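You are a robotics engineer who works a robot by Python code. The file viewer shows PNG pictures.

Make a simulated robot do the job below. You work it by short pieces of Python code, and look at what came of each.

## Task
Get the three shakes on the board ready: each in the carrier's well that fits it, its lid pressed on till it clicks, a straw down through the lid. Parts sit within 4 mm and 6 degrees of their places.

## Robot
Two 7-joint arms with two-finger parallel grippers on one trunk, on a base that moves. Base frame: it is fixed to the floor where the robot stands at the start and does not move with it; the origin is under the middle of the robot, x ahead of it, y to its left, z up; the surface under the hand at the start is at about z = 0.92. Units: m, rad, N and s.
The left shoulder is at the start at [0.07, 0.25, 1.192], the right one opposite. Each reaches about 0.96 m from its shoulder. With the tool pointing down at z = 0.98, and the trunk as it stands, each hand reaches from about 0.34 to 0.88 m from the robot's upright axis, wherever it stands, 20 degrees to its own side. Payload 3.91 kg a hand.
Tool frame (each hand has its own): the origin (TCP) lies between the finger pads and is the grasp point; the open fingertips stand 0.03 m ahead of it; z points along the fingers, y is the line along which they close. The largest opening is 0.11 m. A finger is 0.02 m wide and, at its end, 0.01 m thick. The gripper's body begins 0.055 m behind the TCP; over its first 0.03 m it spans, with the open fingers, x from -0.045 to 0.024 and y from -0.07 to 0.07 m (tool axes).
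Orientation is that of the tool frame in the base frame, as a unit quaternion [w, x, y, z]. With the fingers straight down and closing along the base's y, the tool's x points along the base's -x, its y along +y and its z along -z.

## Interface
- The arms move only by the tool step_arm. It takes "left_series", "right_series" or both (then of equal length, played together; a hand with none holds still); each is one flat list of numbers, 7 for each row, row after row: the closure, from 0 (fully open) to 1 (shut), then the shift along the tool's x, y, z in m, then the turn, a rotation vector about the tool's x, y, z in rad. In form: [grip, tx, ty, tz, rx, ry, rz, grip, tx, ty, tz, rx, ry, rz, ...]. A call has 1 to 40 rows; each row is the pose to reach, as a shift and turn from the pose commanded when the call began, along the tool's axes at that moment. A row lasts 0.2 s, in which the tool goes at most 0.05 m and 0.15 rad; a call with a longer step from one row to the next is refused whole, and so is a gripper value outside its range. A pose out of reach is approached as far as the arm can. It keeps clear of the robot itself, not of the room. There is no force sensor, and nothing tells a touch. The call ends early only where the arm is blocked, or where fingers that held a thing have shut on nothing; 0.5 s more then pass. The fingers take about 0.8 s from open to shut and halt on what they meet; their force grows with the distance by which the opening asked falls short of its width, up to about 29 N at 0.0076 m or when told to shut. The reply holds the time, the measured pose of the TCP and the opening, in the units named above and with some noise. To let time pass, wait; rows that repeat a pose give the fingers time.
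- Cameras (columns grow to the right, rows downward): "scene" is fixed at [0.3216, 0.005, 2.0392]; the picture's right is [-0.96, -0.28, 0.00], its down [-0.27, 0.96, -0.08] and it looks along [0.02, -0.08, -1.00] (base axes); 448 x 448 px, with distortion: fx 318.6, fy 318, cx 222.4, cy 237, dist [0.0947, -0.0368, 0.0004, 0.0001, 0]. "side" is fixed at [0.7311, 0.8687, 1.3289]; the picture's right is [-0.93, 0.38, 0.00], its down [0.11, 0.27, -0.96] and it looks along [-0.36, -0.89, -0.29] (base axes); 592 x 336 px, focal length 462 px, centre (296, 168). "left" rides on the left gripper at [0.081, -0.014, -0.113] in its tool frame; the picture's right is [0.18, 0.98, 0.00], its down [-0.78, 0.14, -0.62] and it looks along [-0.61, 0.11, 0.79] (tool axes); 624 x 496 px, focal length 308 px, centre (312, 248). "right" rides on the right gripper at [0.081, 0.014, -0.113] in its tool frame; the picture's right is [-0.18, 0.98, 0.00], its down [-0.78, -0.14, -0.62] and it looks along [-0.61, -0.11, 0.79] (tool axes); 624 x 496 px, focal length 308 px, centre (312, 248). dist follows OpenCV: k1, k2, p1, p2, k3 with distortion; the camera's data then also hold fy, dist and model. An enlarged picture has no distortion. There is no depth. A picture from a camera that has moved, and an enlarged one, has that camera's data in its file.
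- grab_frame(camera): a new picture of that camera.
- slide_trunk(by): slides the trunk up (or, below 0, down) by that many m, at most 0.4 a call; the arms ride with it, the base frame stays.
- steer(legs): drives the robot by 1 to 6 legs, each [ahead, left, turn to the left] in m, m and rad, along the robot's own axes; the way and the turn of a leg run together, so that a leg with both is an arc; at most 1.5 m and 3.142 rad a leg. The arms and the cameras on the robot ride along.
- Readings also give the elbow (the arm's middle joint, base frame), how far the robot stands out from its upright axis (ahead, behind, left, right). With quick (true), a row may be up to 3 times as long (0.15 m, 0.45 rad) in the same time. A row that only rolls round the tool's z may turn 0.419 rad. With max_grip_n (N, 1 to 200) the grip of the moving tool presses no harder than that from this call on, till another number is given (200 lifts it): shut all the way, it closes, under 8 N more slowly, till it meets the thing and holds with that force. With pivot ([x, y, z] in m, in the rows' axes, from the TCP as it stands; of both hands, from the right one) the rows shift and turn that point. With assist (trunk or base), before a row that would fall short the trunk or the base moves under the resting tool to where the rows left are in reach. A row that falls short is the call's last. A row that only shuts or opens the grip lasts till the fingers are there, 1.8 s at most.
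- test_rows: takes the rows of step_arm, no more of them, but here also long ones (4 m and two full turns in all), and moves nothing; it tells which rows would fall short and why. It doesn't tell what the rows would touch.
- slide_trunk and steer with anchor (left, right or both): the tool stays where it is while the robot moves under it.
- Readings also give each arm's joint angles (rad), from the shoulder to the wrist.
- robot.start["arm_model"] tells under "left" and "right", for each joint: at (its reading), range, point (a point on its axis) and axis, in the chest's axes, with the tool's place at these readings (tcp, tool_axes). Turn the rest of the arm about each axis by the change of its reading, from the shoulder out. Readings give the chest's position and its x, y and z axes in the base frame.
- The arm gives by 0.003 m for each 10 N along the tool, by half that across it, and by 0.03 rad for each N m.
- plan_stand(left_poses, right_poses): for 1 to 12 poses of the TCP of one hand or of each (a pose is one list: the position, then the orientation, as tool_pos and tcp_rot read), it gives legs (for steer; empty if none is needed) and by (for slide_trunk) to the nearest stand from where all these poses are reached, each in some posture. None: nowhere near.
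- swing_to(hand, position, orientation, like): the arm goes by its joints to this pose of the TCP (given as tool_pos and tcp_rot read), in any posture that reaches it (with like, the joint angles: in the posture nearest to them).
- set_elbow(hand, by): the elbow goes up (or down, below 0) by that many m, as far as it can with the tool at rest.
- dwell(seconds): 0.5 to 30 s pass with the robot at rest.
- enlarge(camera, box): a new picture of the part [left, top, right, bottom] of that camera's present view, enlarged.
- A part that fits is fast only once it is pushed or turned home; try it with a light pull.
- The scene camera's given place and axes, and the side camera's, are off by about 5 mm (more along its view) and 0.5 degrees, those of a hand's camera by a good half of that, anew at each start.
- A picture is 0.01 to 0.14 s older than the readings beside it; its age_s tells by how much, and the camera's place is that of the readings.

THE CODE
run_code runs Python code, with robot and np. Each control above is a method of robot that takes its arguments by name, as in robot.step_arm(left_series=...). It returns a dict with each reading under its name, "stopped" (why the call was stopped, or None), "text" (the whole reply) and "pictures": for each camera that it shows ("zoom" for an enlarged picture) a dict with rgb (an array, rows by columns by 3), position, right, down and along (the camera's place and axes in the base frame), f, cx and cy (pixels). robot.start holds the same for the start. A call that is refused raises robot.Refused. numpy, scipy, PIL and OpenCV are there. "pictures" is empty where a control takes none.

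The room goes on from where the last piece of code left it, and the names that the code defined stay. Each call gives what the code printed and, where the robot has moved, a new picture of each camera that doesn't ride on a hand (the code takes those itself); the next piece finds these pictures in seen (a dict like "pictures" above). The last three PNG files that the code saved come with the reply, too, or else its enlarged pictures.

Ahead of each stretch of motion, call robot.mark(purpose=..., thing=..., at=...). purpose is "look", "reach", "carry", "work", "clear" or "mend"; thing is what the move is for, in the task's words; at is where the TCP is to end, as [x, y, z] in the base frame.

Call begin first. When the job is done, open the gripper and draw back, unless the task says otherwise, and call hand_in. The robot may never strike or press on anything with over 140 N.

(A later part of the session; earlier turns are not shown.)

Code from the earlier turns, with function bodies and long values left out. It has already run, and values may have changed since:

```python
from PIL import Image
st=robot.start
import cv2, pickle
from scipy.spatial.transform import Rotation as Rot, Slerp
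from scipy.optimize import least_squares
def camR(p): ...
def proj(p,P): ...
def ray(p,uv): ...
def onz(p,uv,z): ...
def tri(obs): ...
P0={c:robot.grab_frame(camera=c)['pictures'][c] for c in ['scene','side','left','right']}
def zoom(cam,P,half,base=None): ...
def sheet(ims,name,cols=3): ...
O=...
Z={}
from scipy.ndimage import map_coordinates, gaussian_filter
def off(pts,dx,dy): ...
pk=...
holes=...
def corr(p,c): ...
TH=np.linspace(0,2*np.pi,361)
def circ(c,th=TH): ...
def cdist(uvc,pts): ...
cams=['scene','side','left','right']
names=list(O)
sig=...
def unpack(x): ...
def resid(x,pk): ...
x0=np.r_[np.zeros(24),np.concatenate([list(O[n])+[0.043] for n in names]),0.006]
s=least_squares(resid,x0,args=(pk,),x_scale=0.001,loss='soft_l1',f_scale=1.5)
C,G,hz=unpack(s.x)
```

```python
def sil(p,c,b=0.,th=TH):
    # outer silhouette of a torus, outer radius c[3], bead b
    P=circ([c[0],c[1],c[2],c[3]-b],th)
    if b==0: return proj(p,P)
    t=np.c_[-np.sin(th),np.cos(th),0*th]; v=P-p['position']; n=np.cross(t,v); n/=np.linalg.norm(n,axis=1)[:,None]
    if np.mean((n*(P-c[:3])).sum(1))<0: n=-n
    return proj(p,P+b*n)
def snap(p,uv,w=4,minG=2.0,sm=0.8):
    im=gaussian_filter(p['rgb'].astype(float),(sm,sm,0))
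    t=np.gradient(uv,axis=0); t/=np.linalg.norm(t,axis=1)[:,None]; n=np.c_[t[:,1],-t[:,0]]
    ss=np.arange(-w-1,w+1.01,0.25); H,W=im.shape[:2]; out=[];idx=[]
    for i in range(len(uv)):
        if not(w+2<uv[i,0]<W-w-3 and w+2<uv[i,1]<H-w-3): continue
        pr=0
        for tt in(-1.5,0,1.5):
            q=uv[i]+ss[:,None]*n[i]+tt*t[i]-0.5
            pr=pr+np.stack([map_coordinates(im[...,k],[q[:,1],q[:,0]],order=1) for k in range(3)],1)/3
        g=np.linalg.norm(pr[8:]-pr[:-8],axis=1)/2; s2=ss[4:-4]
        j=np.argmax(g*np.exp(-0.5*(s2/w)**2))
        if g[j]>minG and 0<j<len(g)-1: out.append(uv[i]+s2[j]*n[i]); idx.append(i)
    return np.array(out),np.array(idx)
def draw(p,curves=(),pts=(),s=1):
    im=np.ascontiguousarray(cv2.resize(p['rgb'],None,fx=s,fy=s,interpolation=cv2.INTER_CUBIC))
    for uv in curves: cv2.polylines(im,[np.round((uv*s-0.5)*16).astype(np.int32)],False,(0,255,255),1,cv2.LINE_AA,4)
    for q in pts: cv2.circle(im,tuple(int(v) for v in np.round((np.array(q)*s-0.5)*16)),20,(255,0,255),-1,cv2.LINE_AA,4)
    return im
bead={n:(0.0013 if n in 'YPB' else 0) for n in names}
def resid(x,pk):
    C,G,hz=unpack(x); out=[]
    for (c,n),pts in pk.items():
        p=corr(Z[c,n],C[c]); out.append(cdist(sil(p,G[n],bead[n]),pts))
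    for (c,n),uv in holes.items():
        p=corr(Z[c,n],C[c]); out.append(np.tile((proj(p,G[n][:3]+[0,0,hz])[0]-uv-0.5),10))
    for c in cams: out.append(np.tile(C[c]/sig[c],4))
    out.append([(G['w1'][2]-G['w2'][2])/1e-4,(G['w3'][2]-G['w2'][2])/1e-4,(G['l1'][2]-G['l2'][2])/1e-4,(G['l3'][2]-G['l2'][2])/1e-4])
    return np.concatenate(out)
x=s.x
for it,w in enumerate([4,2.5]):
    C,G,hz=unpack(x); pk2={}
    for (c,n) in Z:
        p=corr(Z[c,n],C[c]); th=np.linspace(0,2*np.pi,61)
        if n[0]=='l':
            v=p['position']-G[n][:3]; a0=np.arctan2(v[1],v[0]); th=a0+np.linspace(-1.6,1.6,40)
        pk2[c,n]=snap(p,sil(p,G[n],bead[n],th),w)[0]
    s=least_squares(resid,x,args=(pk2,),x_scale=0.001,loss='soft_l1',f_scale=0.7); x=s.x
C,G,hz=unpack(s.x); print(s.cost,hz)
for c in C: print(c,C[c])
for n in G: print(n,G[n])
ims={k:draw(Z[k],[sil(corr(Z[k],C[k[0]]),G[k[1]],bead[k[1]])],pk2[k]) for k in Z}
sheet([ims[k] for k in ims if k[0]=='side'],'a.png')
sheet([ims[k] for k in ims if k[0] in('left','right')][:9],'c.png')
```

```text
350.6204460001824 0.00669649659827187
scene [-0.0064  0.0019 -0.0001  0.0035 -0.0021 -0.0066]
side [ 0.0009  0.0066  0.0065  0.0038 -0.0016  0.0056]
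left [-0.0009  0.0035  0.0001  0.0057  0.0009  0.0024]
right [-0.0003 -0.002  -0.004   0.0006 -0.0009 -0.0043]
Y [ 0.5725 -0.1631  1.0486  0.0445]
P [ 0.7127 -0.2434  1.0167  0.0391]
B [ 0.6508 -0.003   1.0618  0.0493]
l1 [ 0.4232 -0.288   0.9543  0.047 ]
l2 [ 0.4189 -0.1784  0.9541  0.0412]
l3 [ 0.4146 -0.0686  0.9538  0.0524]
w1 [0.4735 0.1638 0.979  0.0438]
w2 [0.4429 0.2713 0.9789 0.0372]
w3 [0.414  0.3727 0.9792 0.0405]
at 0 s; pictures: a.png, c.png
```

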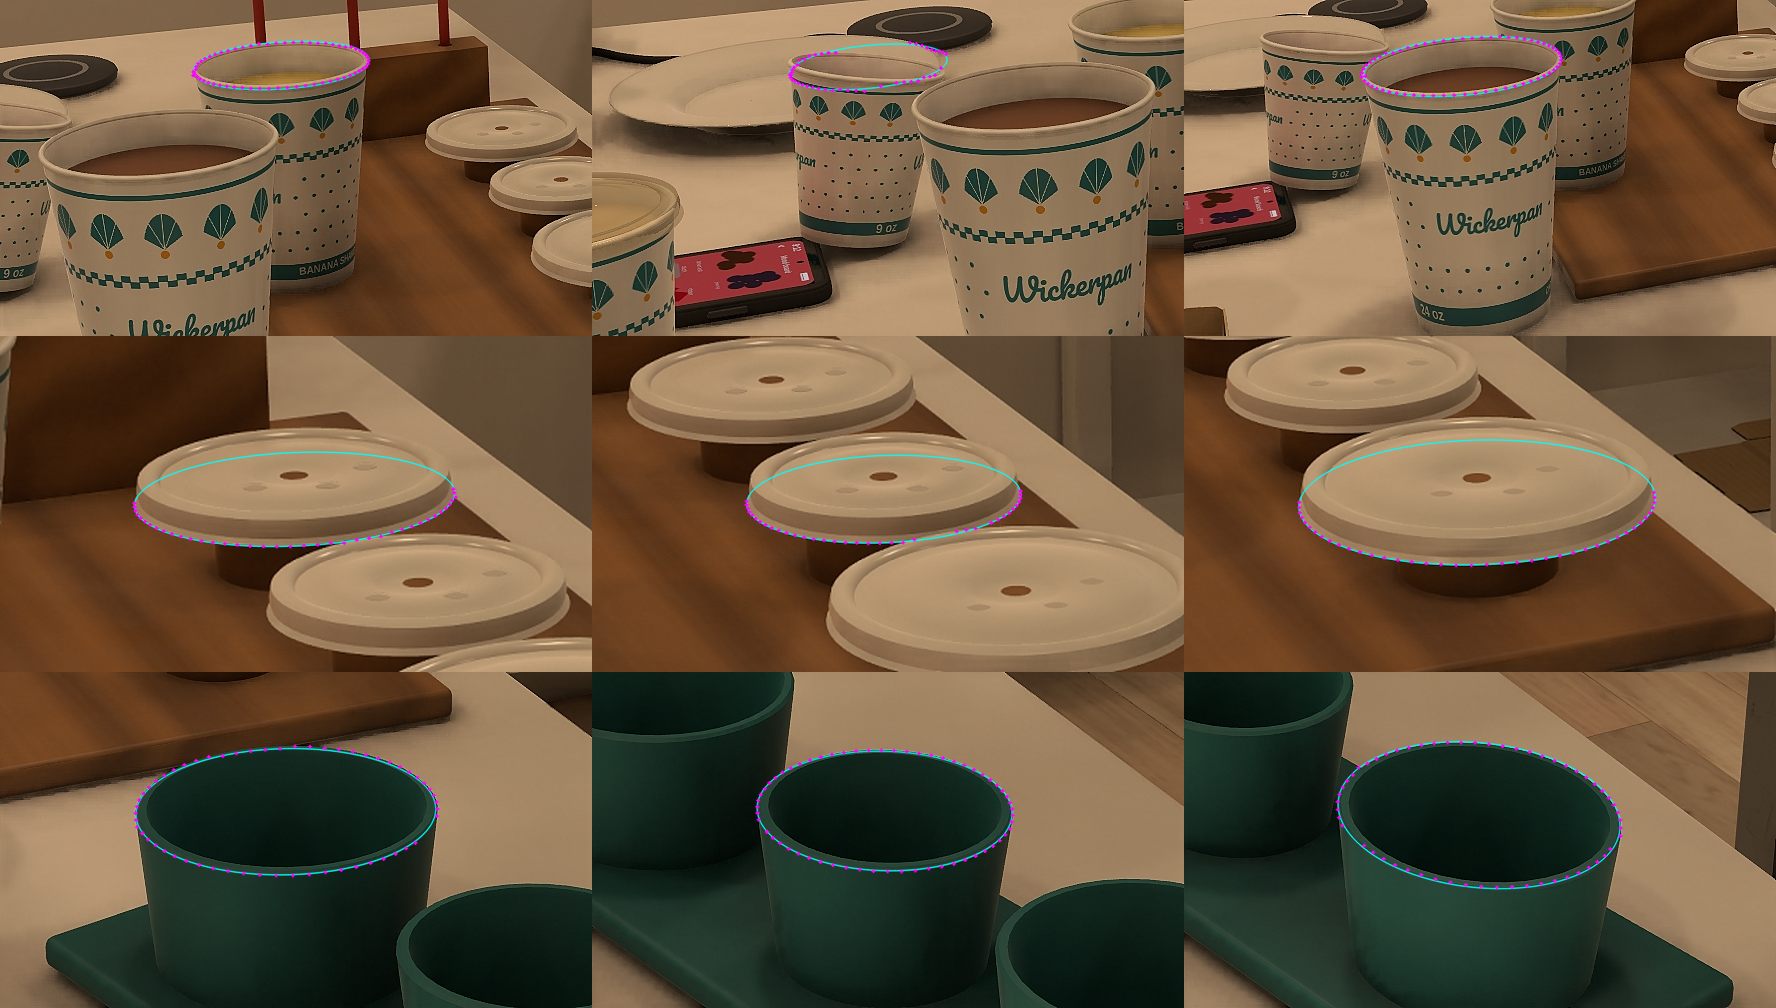

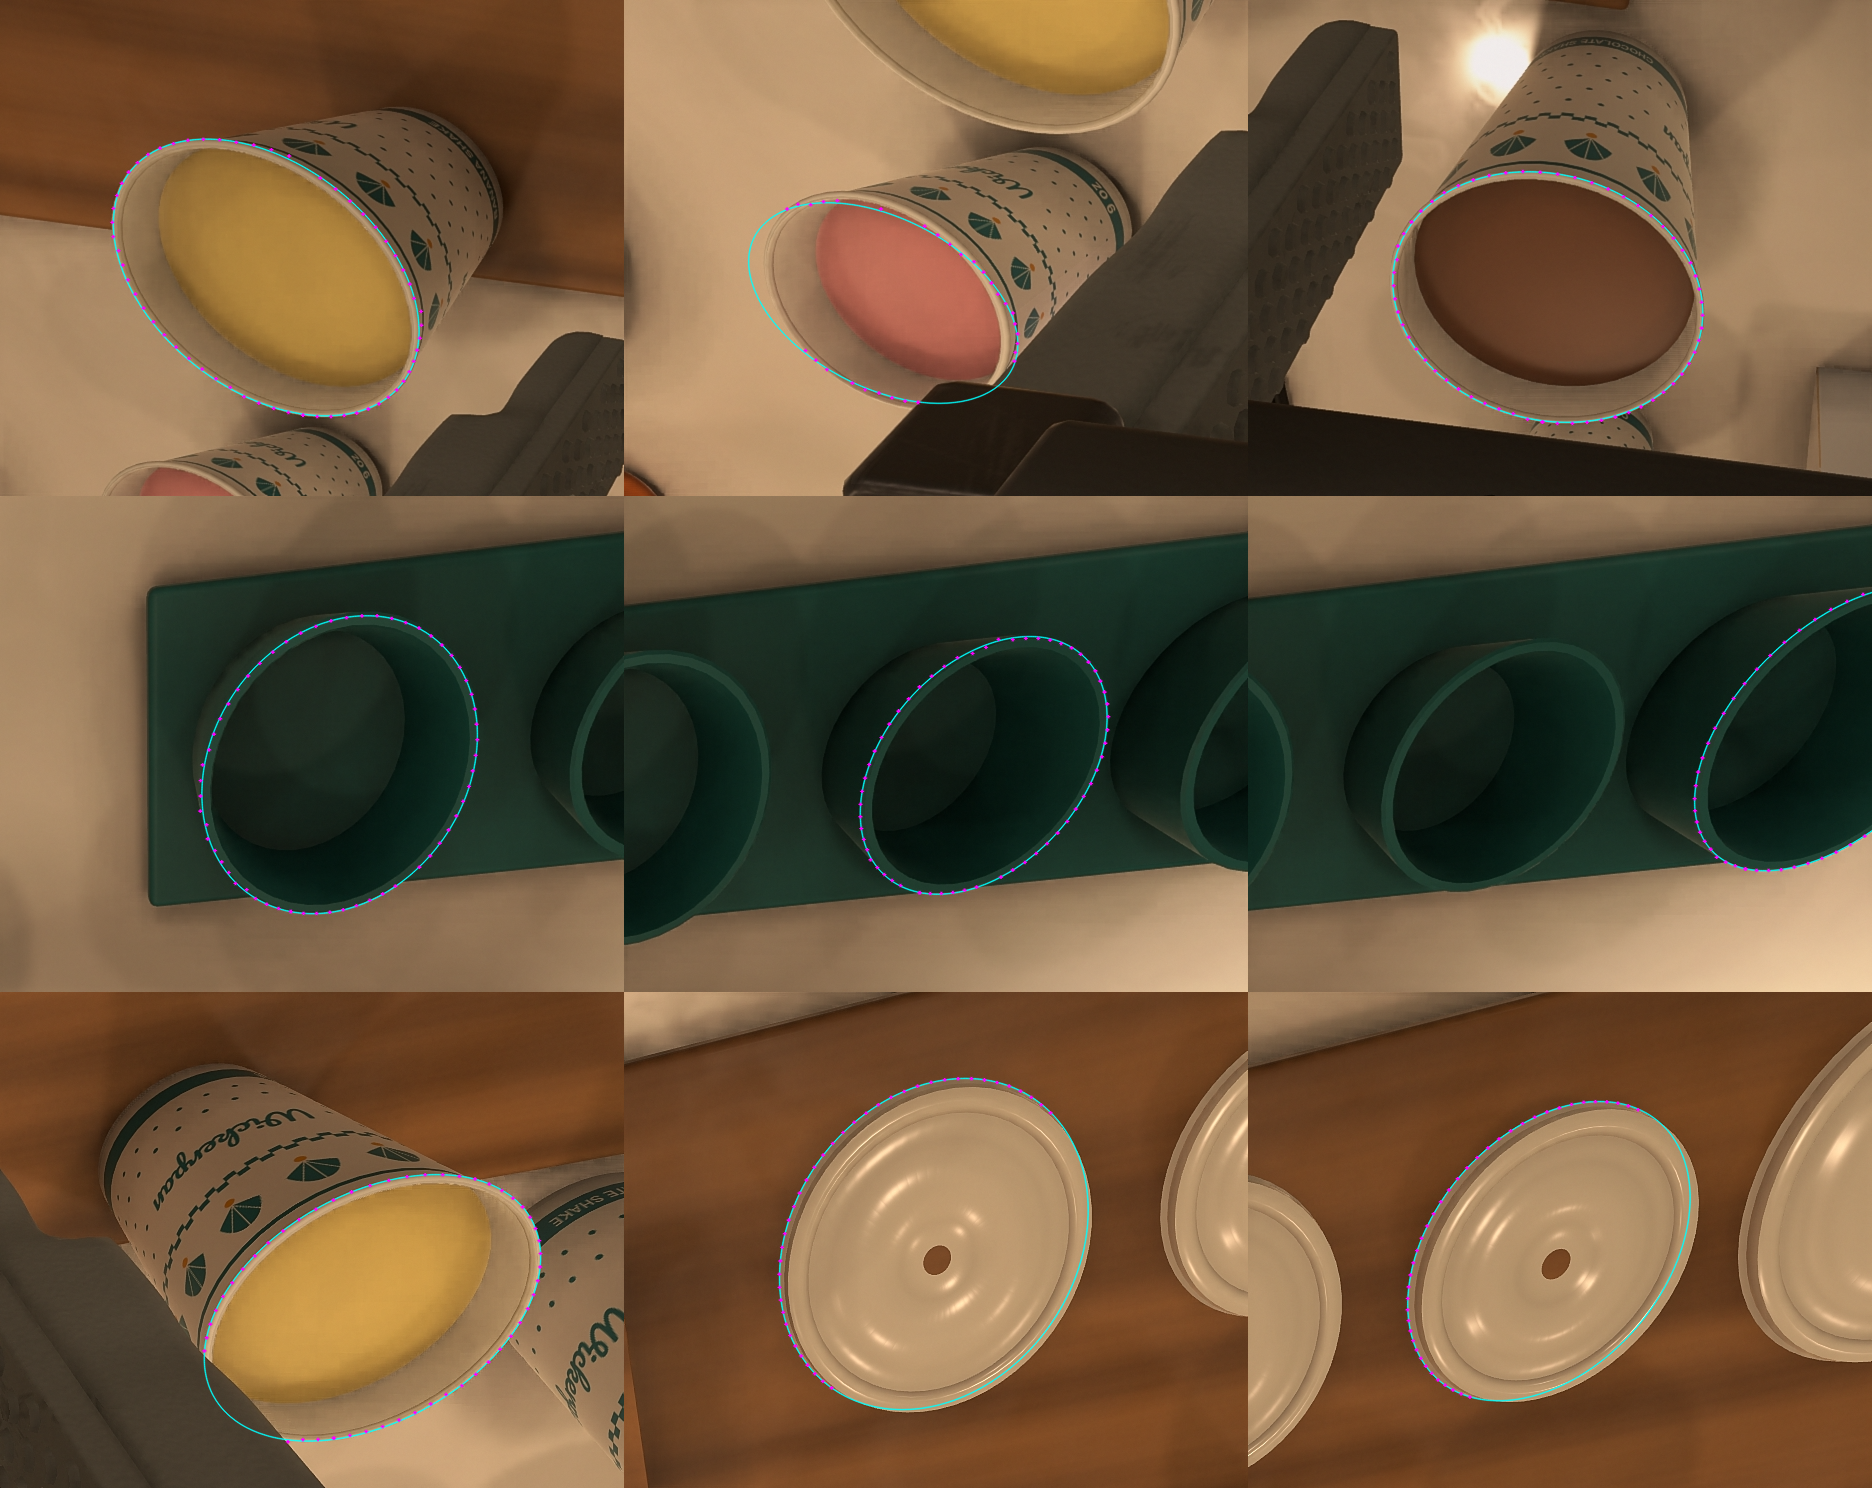

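```python
z1=zoom('side',[0.73,-0.245,0.965],0.07); z2=zoom('side',[0.735,-0.245,0.93],0.035); z3=zoom('scene',[0.73,-0.245,0.97],0.08); z4=zoom('right',[0.72,-0.245,0.96],0.07)
z5=zoom('side',[0.86,0.0,1.02],0.13); z6=zoom('scene',[0.86,0.0,1.02],0.1)
sheet([cv2.resize(z['rgb'],None,fx=1.5,fy=1.5,interpolation=cv2.INTER_CUBIC) for z in (z1,z2,z3,z4,z5,z6)],'a.png',2)
```

```text
at 0 s; pictures: none, as the robot has not moved
```

View /workdir/runs/start0/a.png

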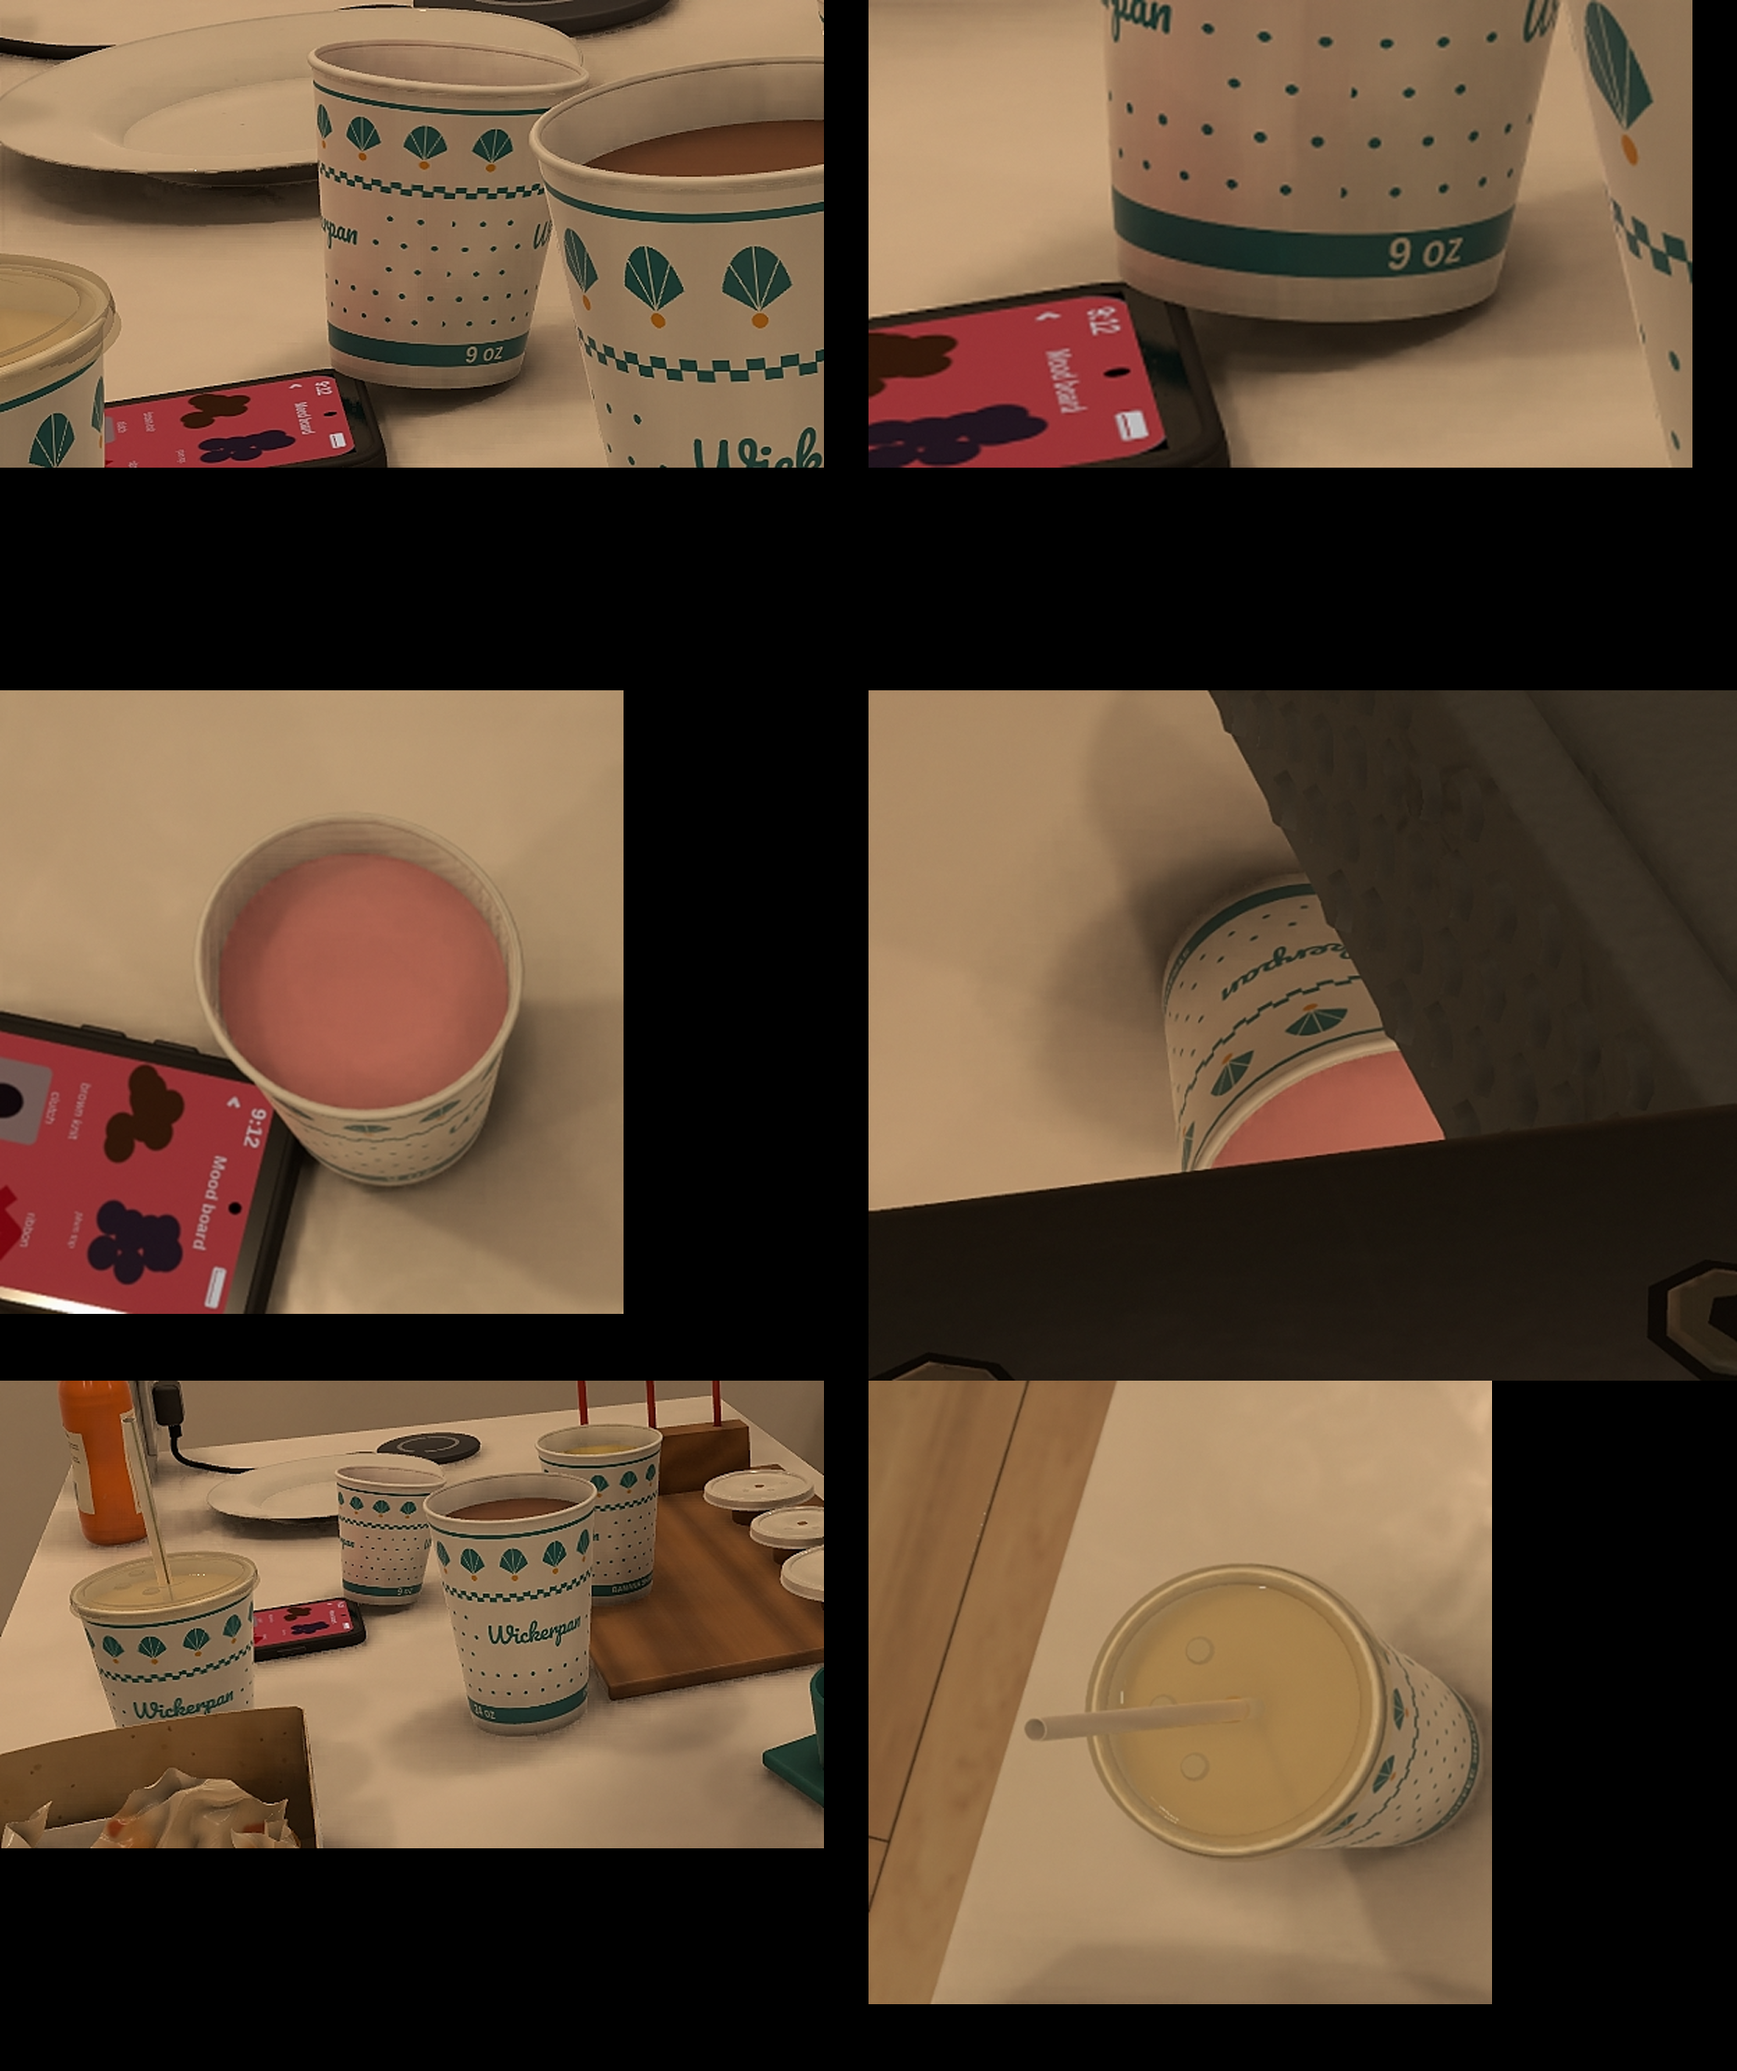

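```python
def nrm(v): v=np.array(v,float); return v/np.linalg.norm(v)
def tiltR(tx,ty):
    n=nrm([tx,ty,1]); ax=np.cross([0,0,1],n); a=np.linalg.norm(ax)
    return np.eye(3) if a<1e-12 else Rot.from_rotvec(ax/a*np.arcsin(a)).as_matrix()
def sil(p,c,b=0.,th=TH):
    c=np.array(c,float); M=tiltR(c[4],c[5]) if len(c)>4 else np.eye(3)
    P=c[:3]+(np.c_[np.cos(th),np.sin(th),0*th]*(c[3]-b))@M.T
    if b==0: return proj(p,P)
    t=np.c_[-np.sin(th),np.cos(th),0*th]@M.T; v=P-p['position']; n=np.cross(t,v); n/=np.linalg.norm(n,axis=1)[:,None]
    if np.mean((n*(P-c[:3])).sum(1))<0: n=-n
    return proj(p,P+b*n)
def cz(z): return corr(z,C[z['cam']])
def fitc(pics,c0,b=0.,free=(0,1,2,3),ws=(4,2.5),pts=None,ths=None,show=None):
    c=np.array(c0,float); free=list(free)
    def f(v,PP):
        cc=c.copy(); cc[free]=v
        return np.concatenate([cdist(sil(p,cc,b),q) for p,q in zip(pics,PP) if len(q)])
    if pts is not None: 
        s=least_squares(f,c[free],args=(pts,),x_scale=1e-3,loss='soft_l1'); c[free]=s.x; PP=pts
    for w in ws:
        PP=[snap(p,sil(p,c,b,np.linspace(0,2*np.pi,91) if ths is None or ths[i] is None else ths[i]),w)[0] for i,p in enumerate(pics)]
        s=least_squares(f,c[free],args=(PP,),x_scale=1e-3,loss='cauchy',f_scale=0.8); c[free]=s.x
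    if show: sheet([draw(p,[sil(p,c,b)],q) for p,q in zip(pics,PP)],show,min(3,len(pics)))
    return c,round(float(np.median(np.abs(s.fun))),2)
ks=[('scene','P'),('side','P'),('left','P')]
Pk,e=fitc([cz(Z[k]) for k in ks],list(G['P'])+[-0.15,-0.05],0.0013,range(6),pts=[pk[k] for k in ks],show='p1.png'); print(Pk,e)
zs=[zoom('side',[0.485,-0.4,1.05],0.13),zoom('scene',[0.485,-0.4,1.06],0.11),zoom('right',[0.485,-0.4,1.09],0.12)]
sheet([cv2.resize(z['rgb'],None,fx=1.5,fy=1.5,interpolation=cv2.INTER_CUBIC) for z in zs],'p2.png',2)
```

```text
[ 0.7133 -0.2437  1.015   0.0382 -0.1897 -0.0998] 0.53
at 0 s; pictures: p1.png, p2.png
```

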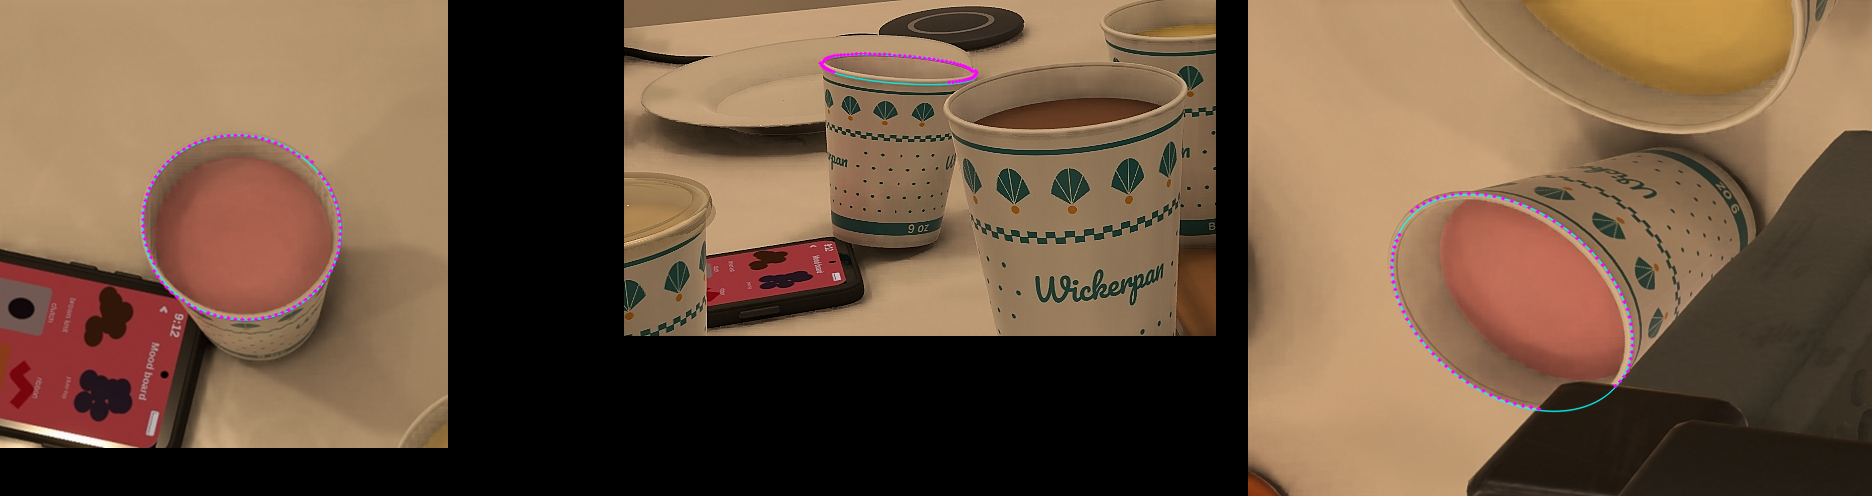

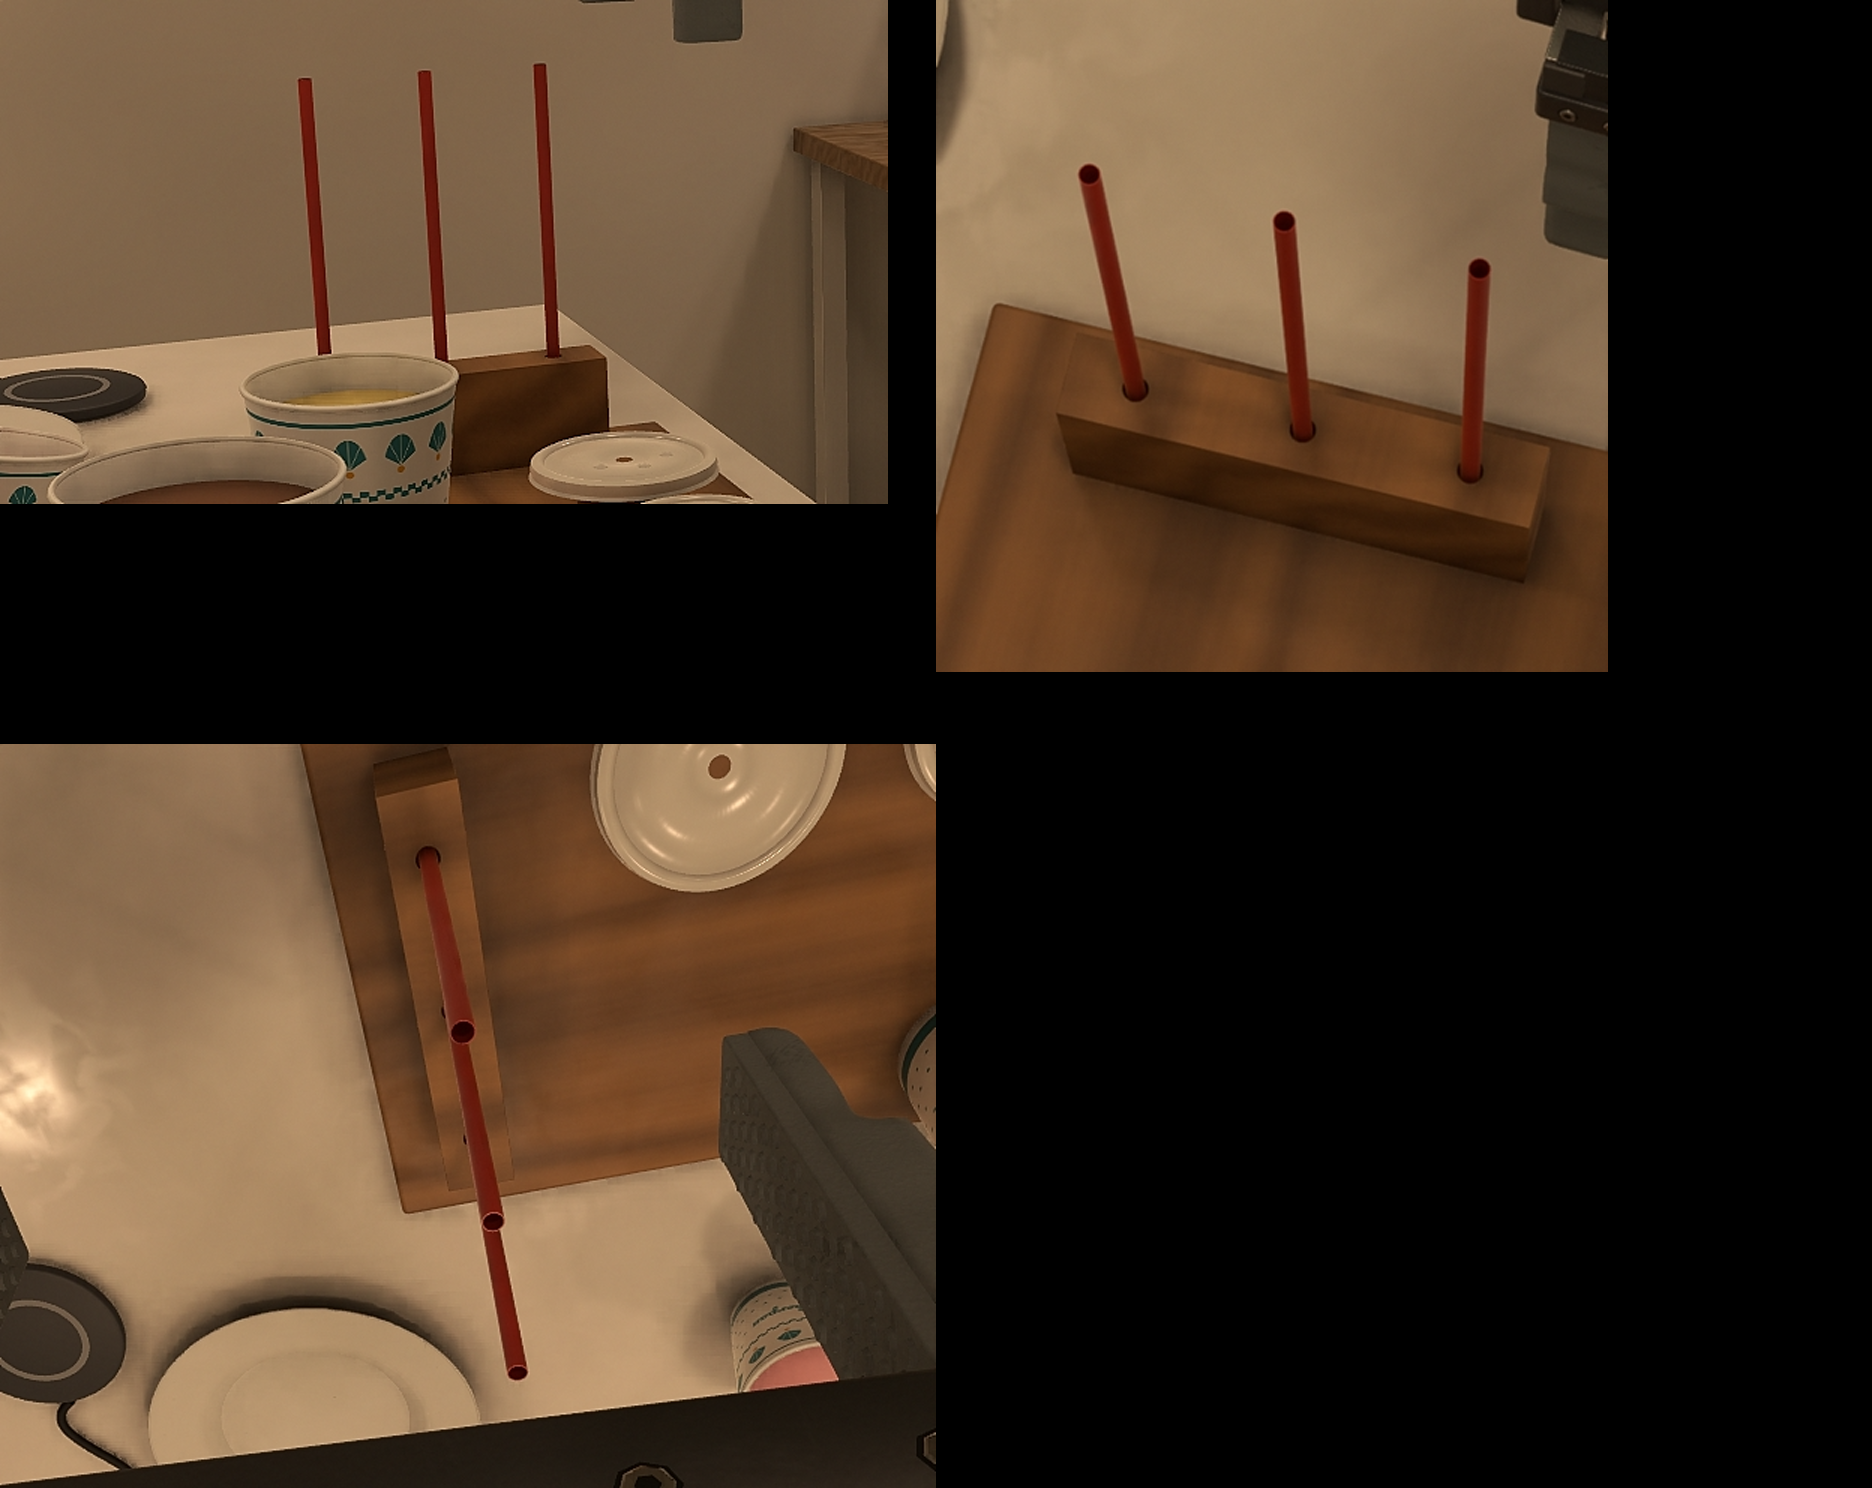

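```python
A,B_,C_=[cz(z) for z in zs]
def t3(a_,b_,c_): 
    o=[]
    if a_: o.append((A,np.array(a_)/1.5))
    if b_: o.append((B_,(np.array(b_)-[936,0])/1.5))
    if c_: o.append((C_,(np.array(c_)-[0,744])/1.5))
    return tri(o)
S1=t3((540,65),(1479.5,268.5),(462.5,1031));S2=t3((424.5,72),(1284,221),(493,1221));S3=t3((305,79.5),(1089,174),(517.5,1372))
print(S1,S2,S3,sep='\n')
print('hole1',t3((553,355),(1470,472),(428,858)))
print('block corner top',t3((606,358),(1530,528),(458,778)),'bottom',t3(None,(1524,581),(447,747)))
print('straw dia',13/1.5/A['f']*((S1[0]-A['position'])@A['along']),23.5/1.5/C_['f']*((S1[0]-C_['position'])@C_['along']))
p=cz(Z['scene','l1']); print('lid hole dia',21/p['f']*((G['l1'][:3]-p['position'])@p['along']))
# carrier corners
print('carrier corner',tri([(cz(Z['scene','w1']),(127,981-896)),(cz(Z['side','w1']),(46,940-672)),(cz(Z['left','w1']),(150,906-496))]))
print('carrier corner',tri([(cz(Z['scene','w3']),(1262-896,1232-896)),(cz(Z['side','w3']),(1733-1184,981-672))]))
# cup bases
def base_fit(rim,obs,z0,r0):
    n=tiltR(*rim[4:6])[:,2] if len(rim)>4 else np.array([0,0,1.])
    def f(v):
        c=np.r_[np.array(rim[:3])-n*v[0],v[1],rim[4:]]
        return np.concatenate([cdist(sil(p,c),np.array(q,float)) for p,q in obs])
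    s=least_squares(f,[z0,r0],x_scale=1e-3); return s.x,s.fun
print('B',base_fit(G['B'],[(cz(Z['side','B']),off([(1418,312),(1485,334),(1549,303)],1184,0)),(cz(Z['left','B']),off([(1598,30),(1660,50)],1248,0))],0.14,0.033))
print('Y',base_fit(G['Y'],[(cz(Z['side','Y']),[(293,292),(353,268),(335,284)]),(cz(Z['left','Y']),[(400,107),(503,205),(470,135)])],0.12,0.03))
print('P',base_fit(Pk,[(cz(Z['side','P']),off([(802,233),(865,248),(906,238)],592,0)),(cz(Z['left','P']),off([(1100,167),(1131,220)],624,0))],0.09,0.027))
```

```text
(array([ 0.4291, -0.4007,  1.1421]), [0.0001, 0.0003, 0.0005])
(array([ 0.489 , -0.3983,  1.1423]), [0.0002, 0.0003, 0.0005])
(array([ 0.5488, -0.3958,  1.1424]), [0.0001, 0.0004, 0.0005])
hole1 (array([ 0.4295, -0.4005,  0.9882]), [0.0005, 0.0004, 0.0006])
block corner top (array([ 0.4043, -0.3869,  0.9874]), [0.0004, 0.0002, 0.0005]) bottom (array([ 0.4042, -0.3869,  0.9353]), [0.0004, 0.0004])
straw dia 0.0066777402821618205 0.006066133216566131
lid hole dia 0.008453440293345653
carrier corner (array([0.5375, 0.1251, 0.9307]), [0.0007, 0.0002, 0.0006])
carrier corner (array([0.348 , 0.4117, 0.9293]), [0.0008, 0.0008])
B (array([0.137, 0.036]), array([ 0.9564,  0.4226,  3.8559, -0.508 , -3.1452]))
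Y (array([0.1154, 0.0305]), array([ 0.5969,  1.9719,  0.4172, -0.4546,  0.8706, -2.3809]))
P (array([0.0909, 0.0264]), array([ 0.5748,  1.0311,  0.0566, -2.8142,  1.9124]))
at 0 s; pictures: none, as the robot has not moved
```

```python
def q2R(q): return Rot.from_quat([q[1],q[2],q[3],q[0]]).as_matrix()
def R2q(M): q=Rot.from_matrix(M).as_quat(); return [float(q[3]),float(q[0]),float(q[1]),float(q[2])]
def Rdown(psi):
    a=np.radians(psi); x=np.array([np.cos(a),np.sin(a),0]); z=np.array([0,0,-1.]); return np.c_[x,np.cross(z,x),z]
ims=[]
for h in ['left','right']:
    p=np.array(st[h+'_tool_pos']);M=q2R(st[h+'_tcp_rot']); b=P0[h]
    print(h,'cam in tool',M.T@(b['position']-p),'\n',M.T@camR(b))
    for sy in(-1,1):
        z=zoom(h,p+M@[0,sy*0.058,0.015],0.028); Z[h,'f',sy]=z
        pad=np.array([[0.01,sy*.0551,-0.03],[0.01,sy*.0551,0.03],[-0.01,sy*.0551,0.03],[-0.01,sy*.0551,-0.03]])@M.T+p
        ims.append(draw(z,[proj(z,pad)],proj(cz(z),pad)))
sheet(ims,'p1.png',2)
ps=[([0.7133,-0.2437,1.015],100),([0.443,0.271,1.02],106),([0.423,-0.288,0.975],95),([0.4146,-0.0686,0.975],95),([0.414,0.373,1.05],106),([0.414,0.373,1.28],106),([0.4735,0.164,1.30],106),([0.429,-0.40,1.13],92),([0.549,-0.396,1.22],92)]
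print(robot.plan_stand(right_poses=[list(p)+R2q(Rdown(a_)) for p,a_ in ps])['text'])
```

```text
left cam in tool [ 0.0807 -0.0151 -0.1124] 
 [[ 0.1784 -0.7762 -0.6048]
 [ 0.984   0.1421  0.1079]
 [ 0.0021 -0.6143  0.789 ]]
right cam in tool [ 0.081   0.0148 -0.1142] 
 [[-0.1762 -0.7743 -0.6078]
 [ 0.9844 -0.1385 -0.1089]
 [ 0.0001 -0.6175  0.7866]]
legs: [[0.0, 0.075, 0.0], [0.0, 0.0, 0.524]]
by: 0.3
at 0 s; pictures: scene, side, p1.png
```

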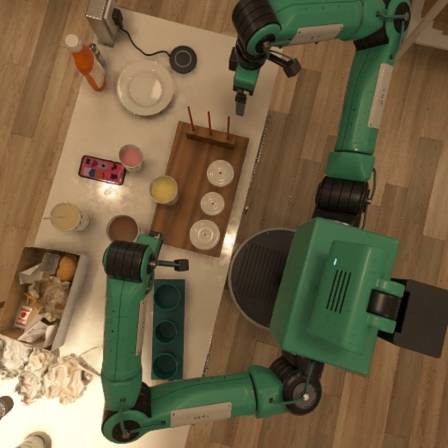

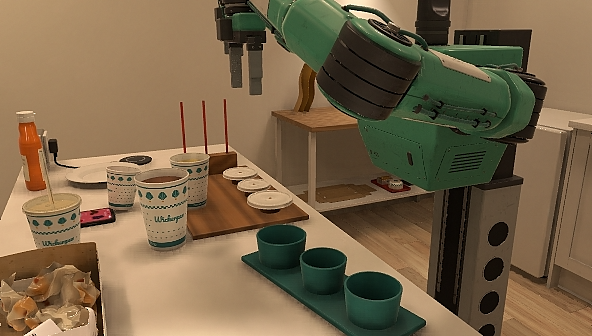

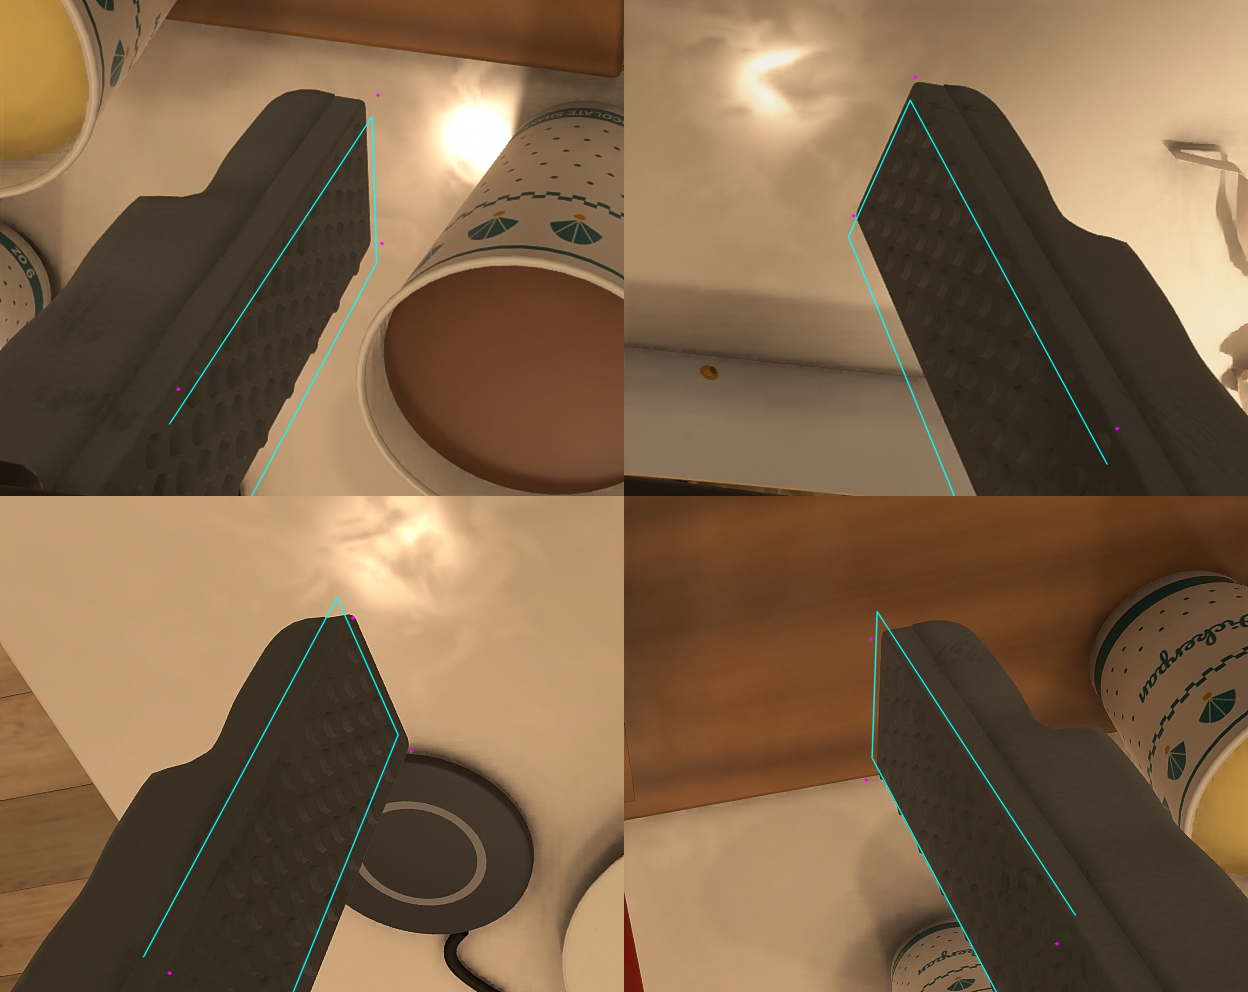

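```python
CMD={h:[np.array(st[h+'_tool_pos']),Rdown(180),0.0] for h in ['left','right']}
LAST=st; LOG=[]
def gw(w): return float(np.clip(1-w/0.1102,0,1))
def path_rows(h,wps,R1=None,g=None,v=0.22,acc=0.45,blend=0.04,rspan=(0,1),gspan=(0,1),w=0.65,Rs=None,start=None):
    p0,R0,g0=start or CMD[h]; R1=R0 if R1 is None else R1; g=g0 if g is None else g
    W=[np.array(p0)]+[np.array(q,float) for q in wps]; pts=[W[0]]
    bl=blend if hasattr(blend,'__len__') else [blend]*len(W)
    for i in range(1,len(W)-1):
        a_,b_=W[i-1]-W[i],W[i+1]-W[i]; la,lb=np.linalg.norm(a_),np.linalg.norm(b_)
        ra=min(bl[i-1],la*(1 if i==1 else .5)); rb=min(bl[i-1],lb*(1 if i==len(W)-2 else .5))
        A_,B2=W[i]+a_/la*ra,W[i]+b_/lb*rb
        pts+=[(1-t)**2*A_+2*t*(1-t)*W[i]+t*t*B2 for t in np.linspace(0,1,30)]
    pts=np.array(pts+[W[-1]]); sl=np.r_[0,np.cumsum(np.linalg.norm(np.diff(pts,axis=0),axis=1)+1e-12)]; Lt=sl[-1]
    u=np.linspace(0,1,401); Pp=np.stack([np.interp(u*Lt,sl,pts[:,k]) for k in range(3)],1)
    sm=lambda t:(lambda q:0.5*q+0.5*q*q*(3-2*q))(np.clip(t,0,1))
    keys=Rs or [(rspan[0],R0),(rspan[1],R1)]
    def Rat(t):
        if t<=keys[0][0]: return keys[0][1]
        for (ta,Ra),(tb,Rb) in zip(keys[:-1],keys[1:]):
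            if t<=tb: return Ra@Rot.from_rotvec(Rot.from_matrix(Ra.T@Rb).as_rotvec()*sm((t-ta)/(tb-ta))).as_matrix()
        return keys[-1][1]
    RR=[Rat(t) for t in u]; ds=Lt/400
    dang=np.array([Rot.from_matrix(RR[i].T@RR[i+1]).magnitude() for i in range(400)]); dang=np.r_[dang,dang[-1]]
    T_=np.gradient(Pp,axis=0)/ds; kap=gaussian_filter(np.linalg.norm(np.gradient(T_,axis=0),axis=1)/ds,4)
    vm=np.minimum(np.minimum(v,np.sqrt(acc/(kap+1e-6))),w*ds/(dang+1e-12)); vm[0]=vm[-1]=0
    for i in range(1,401): vm[i]=min(vm[i],np.sqrt(vm[i-1]**2+2*acc*ds))
    for i in range(399,-1,-1): vm[i]=min(vm[i],np.sqrt(vm[i+1]**2+2*acc*0.7*ds))
    tt=np.r_[0,np.cumsum(2*ds/(vm[1:]+vm[:-1]))]; n=max(1,int(np.ceil(tt[-1]/0.2)))
    uu=np.interp(np.arange(1,n+1)/n*tt[-1],tt,u)
    return [(np.array([np.interp(t*Lt,sl,pts[:,k]) for k in range(3)]),Rat(t),g0+(g-g0)*float(np.clip((t-gspan[0])/(gspan[1]-gspan[0]),0,1))) for t in uu]
def flat(h,poses):
    p0,R0,_=CMD[h]; out=[]
    for p,M,g in poses: out+=[float(g)]+[float(a_) for a_ in R0.T@(p-p0)]+[float(a_) for a_ in Rot.from_matrix(R0.T@M).as_rotvec()]
    return out
def report(r,hs):
    for h in hs:
        p=np.array(r[h+'_tool_pos']);M=q2R(r[h+'_tcp_rot'])
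        print(h,'t',r['clock'],'pos',p,'dpos mm',np.round((p-CMD[h][0])*1e3,1),'drot mrad',np.round(Rot.from_matrix(M@CMD[h][1].T).as_rotvec()*1e3,1),'w',r[h+'_gripper_width'],'q',r[h+'_joint angles'],'stopped',r['stopped'])
def run(h,poses,**kw):
    global LAST
    r=robot.step_arm(**{h+'_series':flat(h,poses)},**kw); CMD[h]=list(poses[-1]); LAST=r; LOG.append((h,list(CMD[h]),{k:v for k,v in r.items() if k!='pictures'})); report(r,[h])
    if r['stopped']: print(r['text'])
    return r
def test(h,poses): print(len(poses),'rows:',robot.test_rows(**{h+'_series':flat(h,poses)})['text'])
gB=G['B'][:3]
rows=path_rows('left',[gB+[-0.02,0.005,0.11],gB+[0,0,0.055]],Rdown(180))
test('left',rows+[(gB,Rdown(180),0),(gB+[0,0,0.08],Rdown(180),0),(np.r_[G['w1'][:2],1.14],Rdown(180),0),(np.r_[G['w1'][:2],1.07],Rdown(180),0),(G['Y'][:3]+[0,0,0.07],Rdown(180),0),(G['Y'][:3],Rdown(180),0),(np.r_[G['w3'][:2],1.14],Rdown(180),0),(np.r_[G['w3'][:2],1.04],Rdown(180),0)])
```

```text
16 rows: every row is in reach
at 0 s; pictures: scene, side
```

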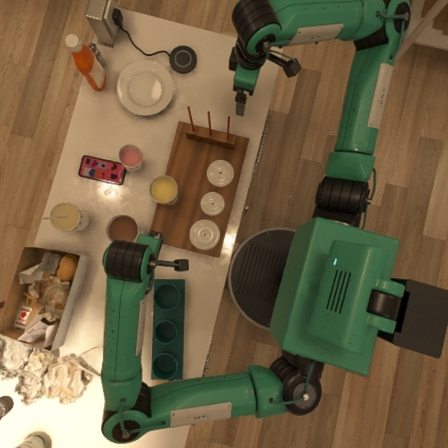

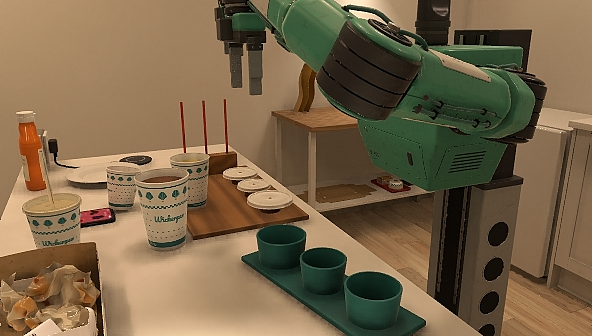

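```python
robot.mark(purpose='reach',thing='chocolate shake',at=[float(v) for v in gB])
r=run('left',rows)
VIEWS=[]
def look(h,name,c0,half,b=0.,free=(0,1,2),show='p1.png',ws=(12,5,2.5),ths=None):
    z=zoom(h,np.array(c0[:3]),half); c,e=fitc([cz(z)],c0,b,free,ws=ws,show=show,ths=[ths]); VIEWS.append((name,z,c,b,LAST['clock'],ths)); print(name,c,'d mm',np.round((c[:3]-np.array(c0[:3]))*1e3,1),'err',e); return c
c=look('left','B0',G['B'],0.07,0.0013)
```

```text
left t 2.7 pos [ 0.6494 -0.0014  1.1166] dpos mm [-1.4  1.6 -0.2] drot mrad [ 4. -0.  0.] w 0.1102 q [1.772, 0.216, -1.566, 1.295, -1.396, 1.669, -2.053] stopped None
B0 [ 0.6515 -0.0052  1.0633  0.0493] d mm [ 0.7 -2.1  1.4] err 0.49
at 3 s; pictures: scene, side, p1.png
```

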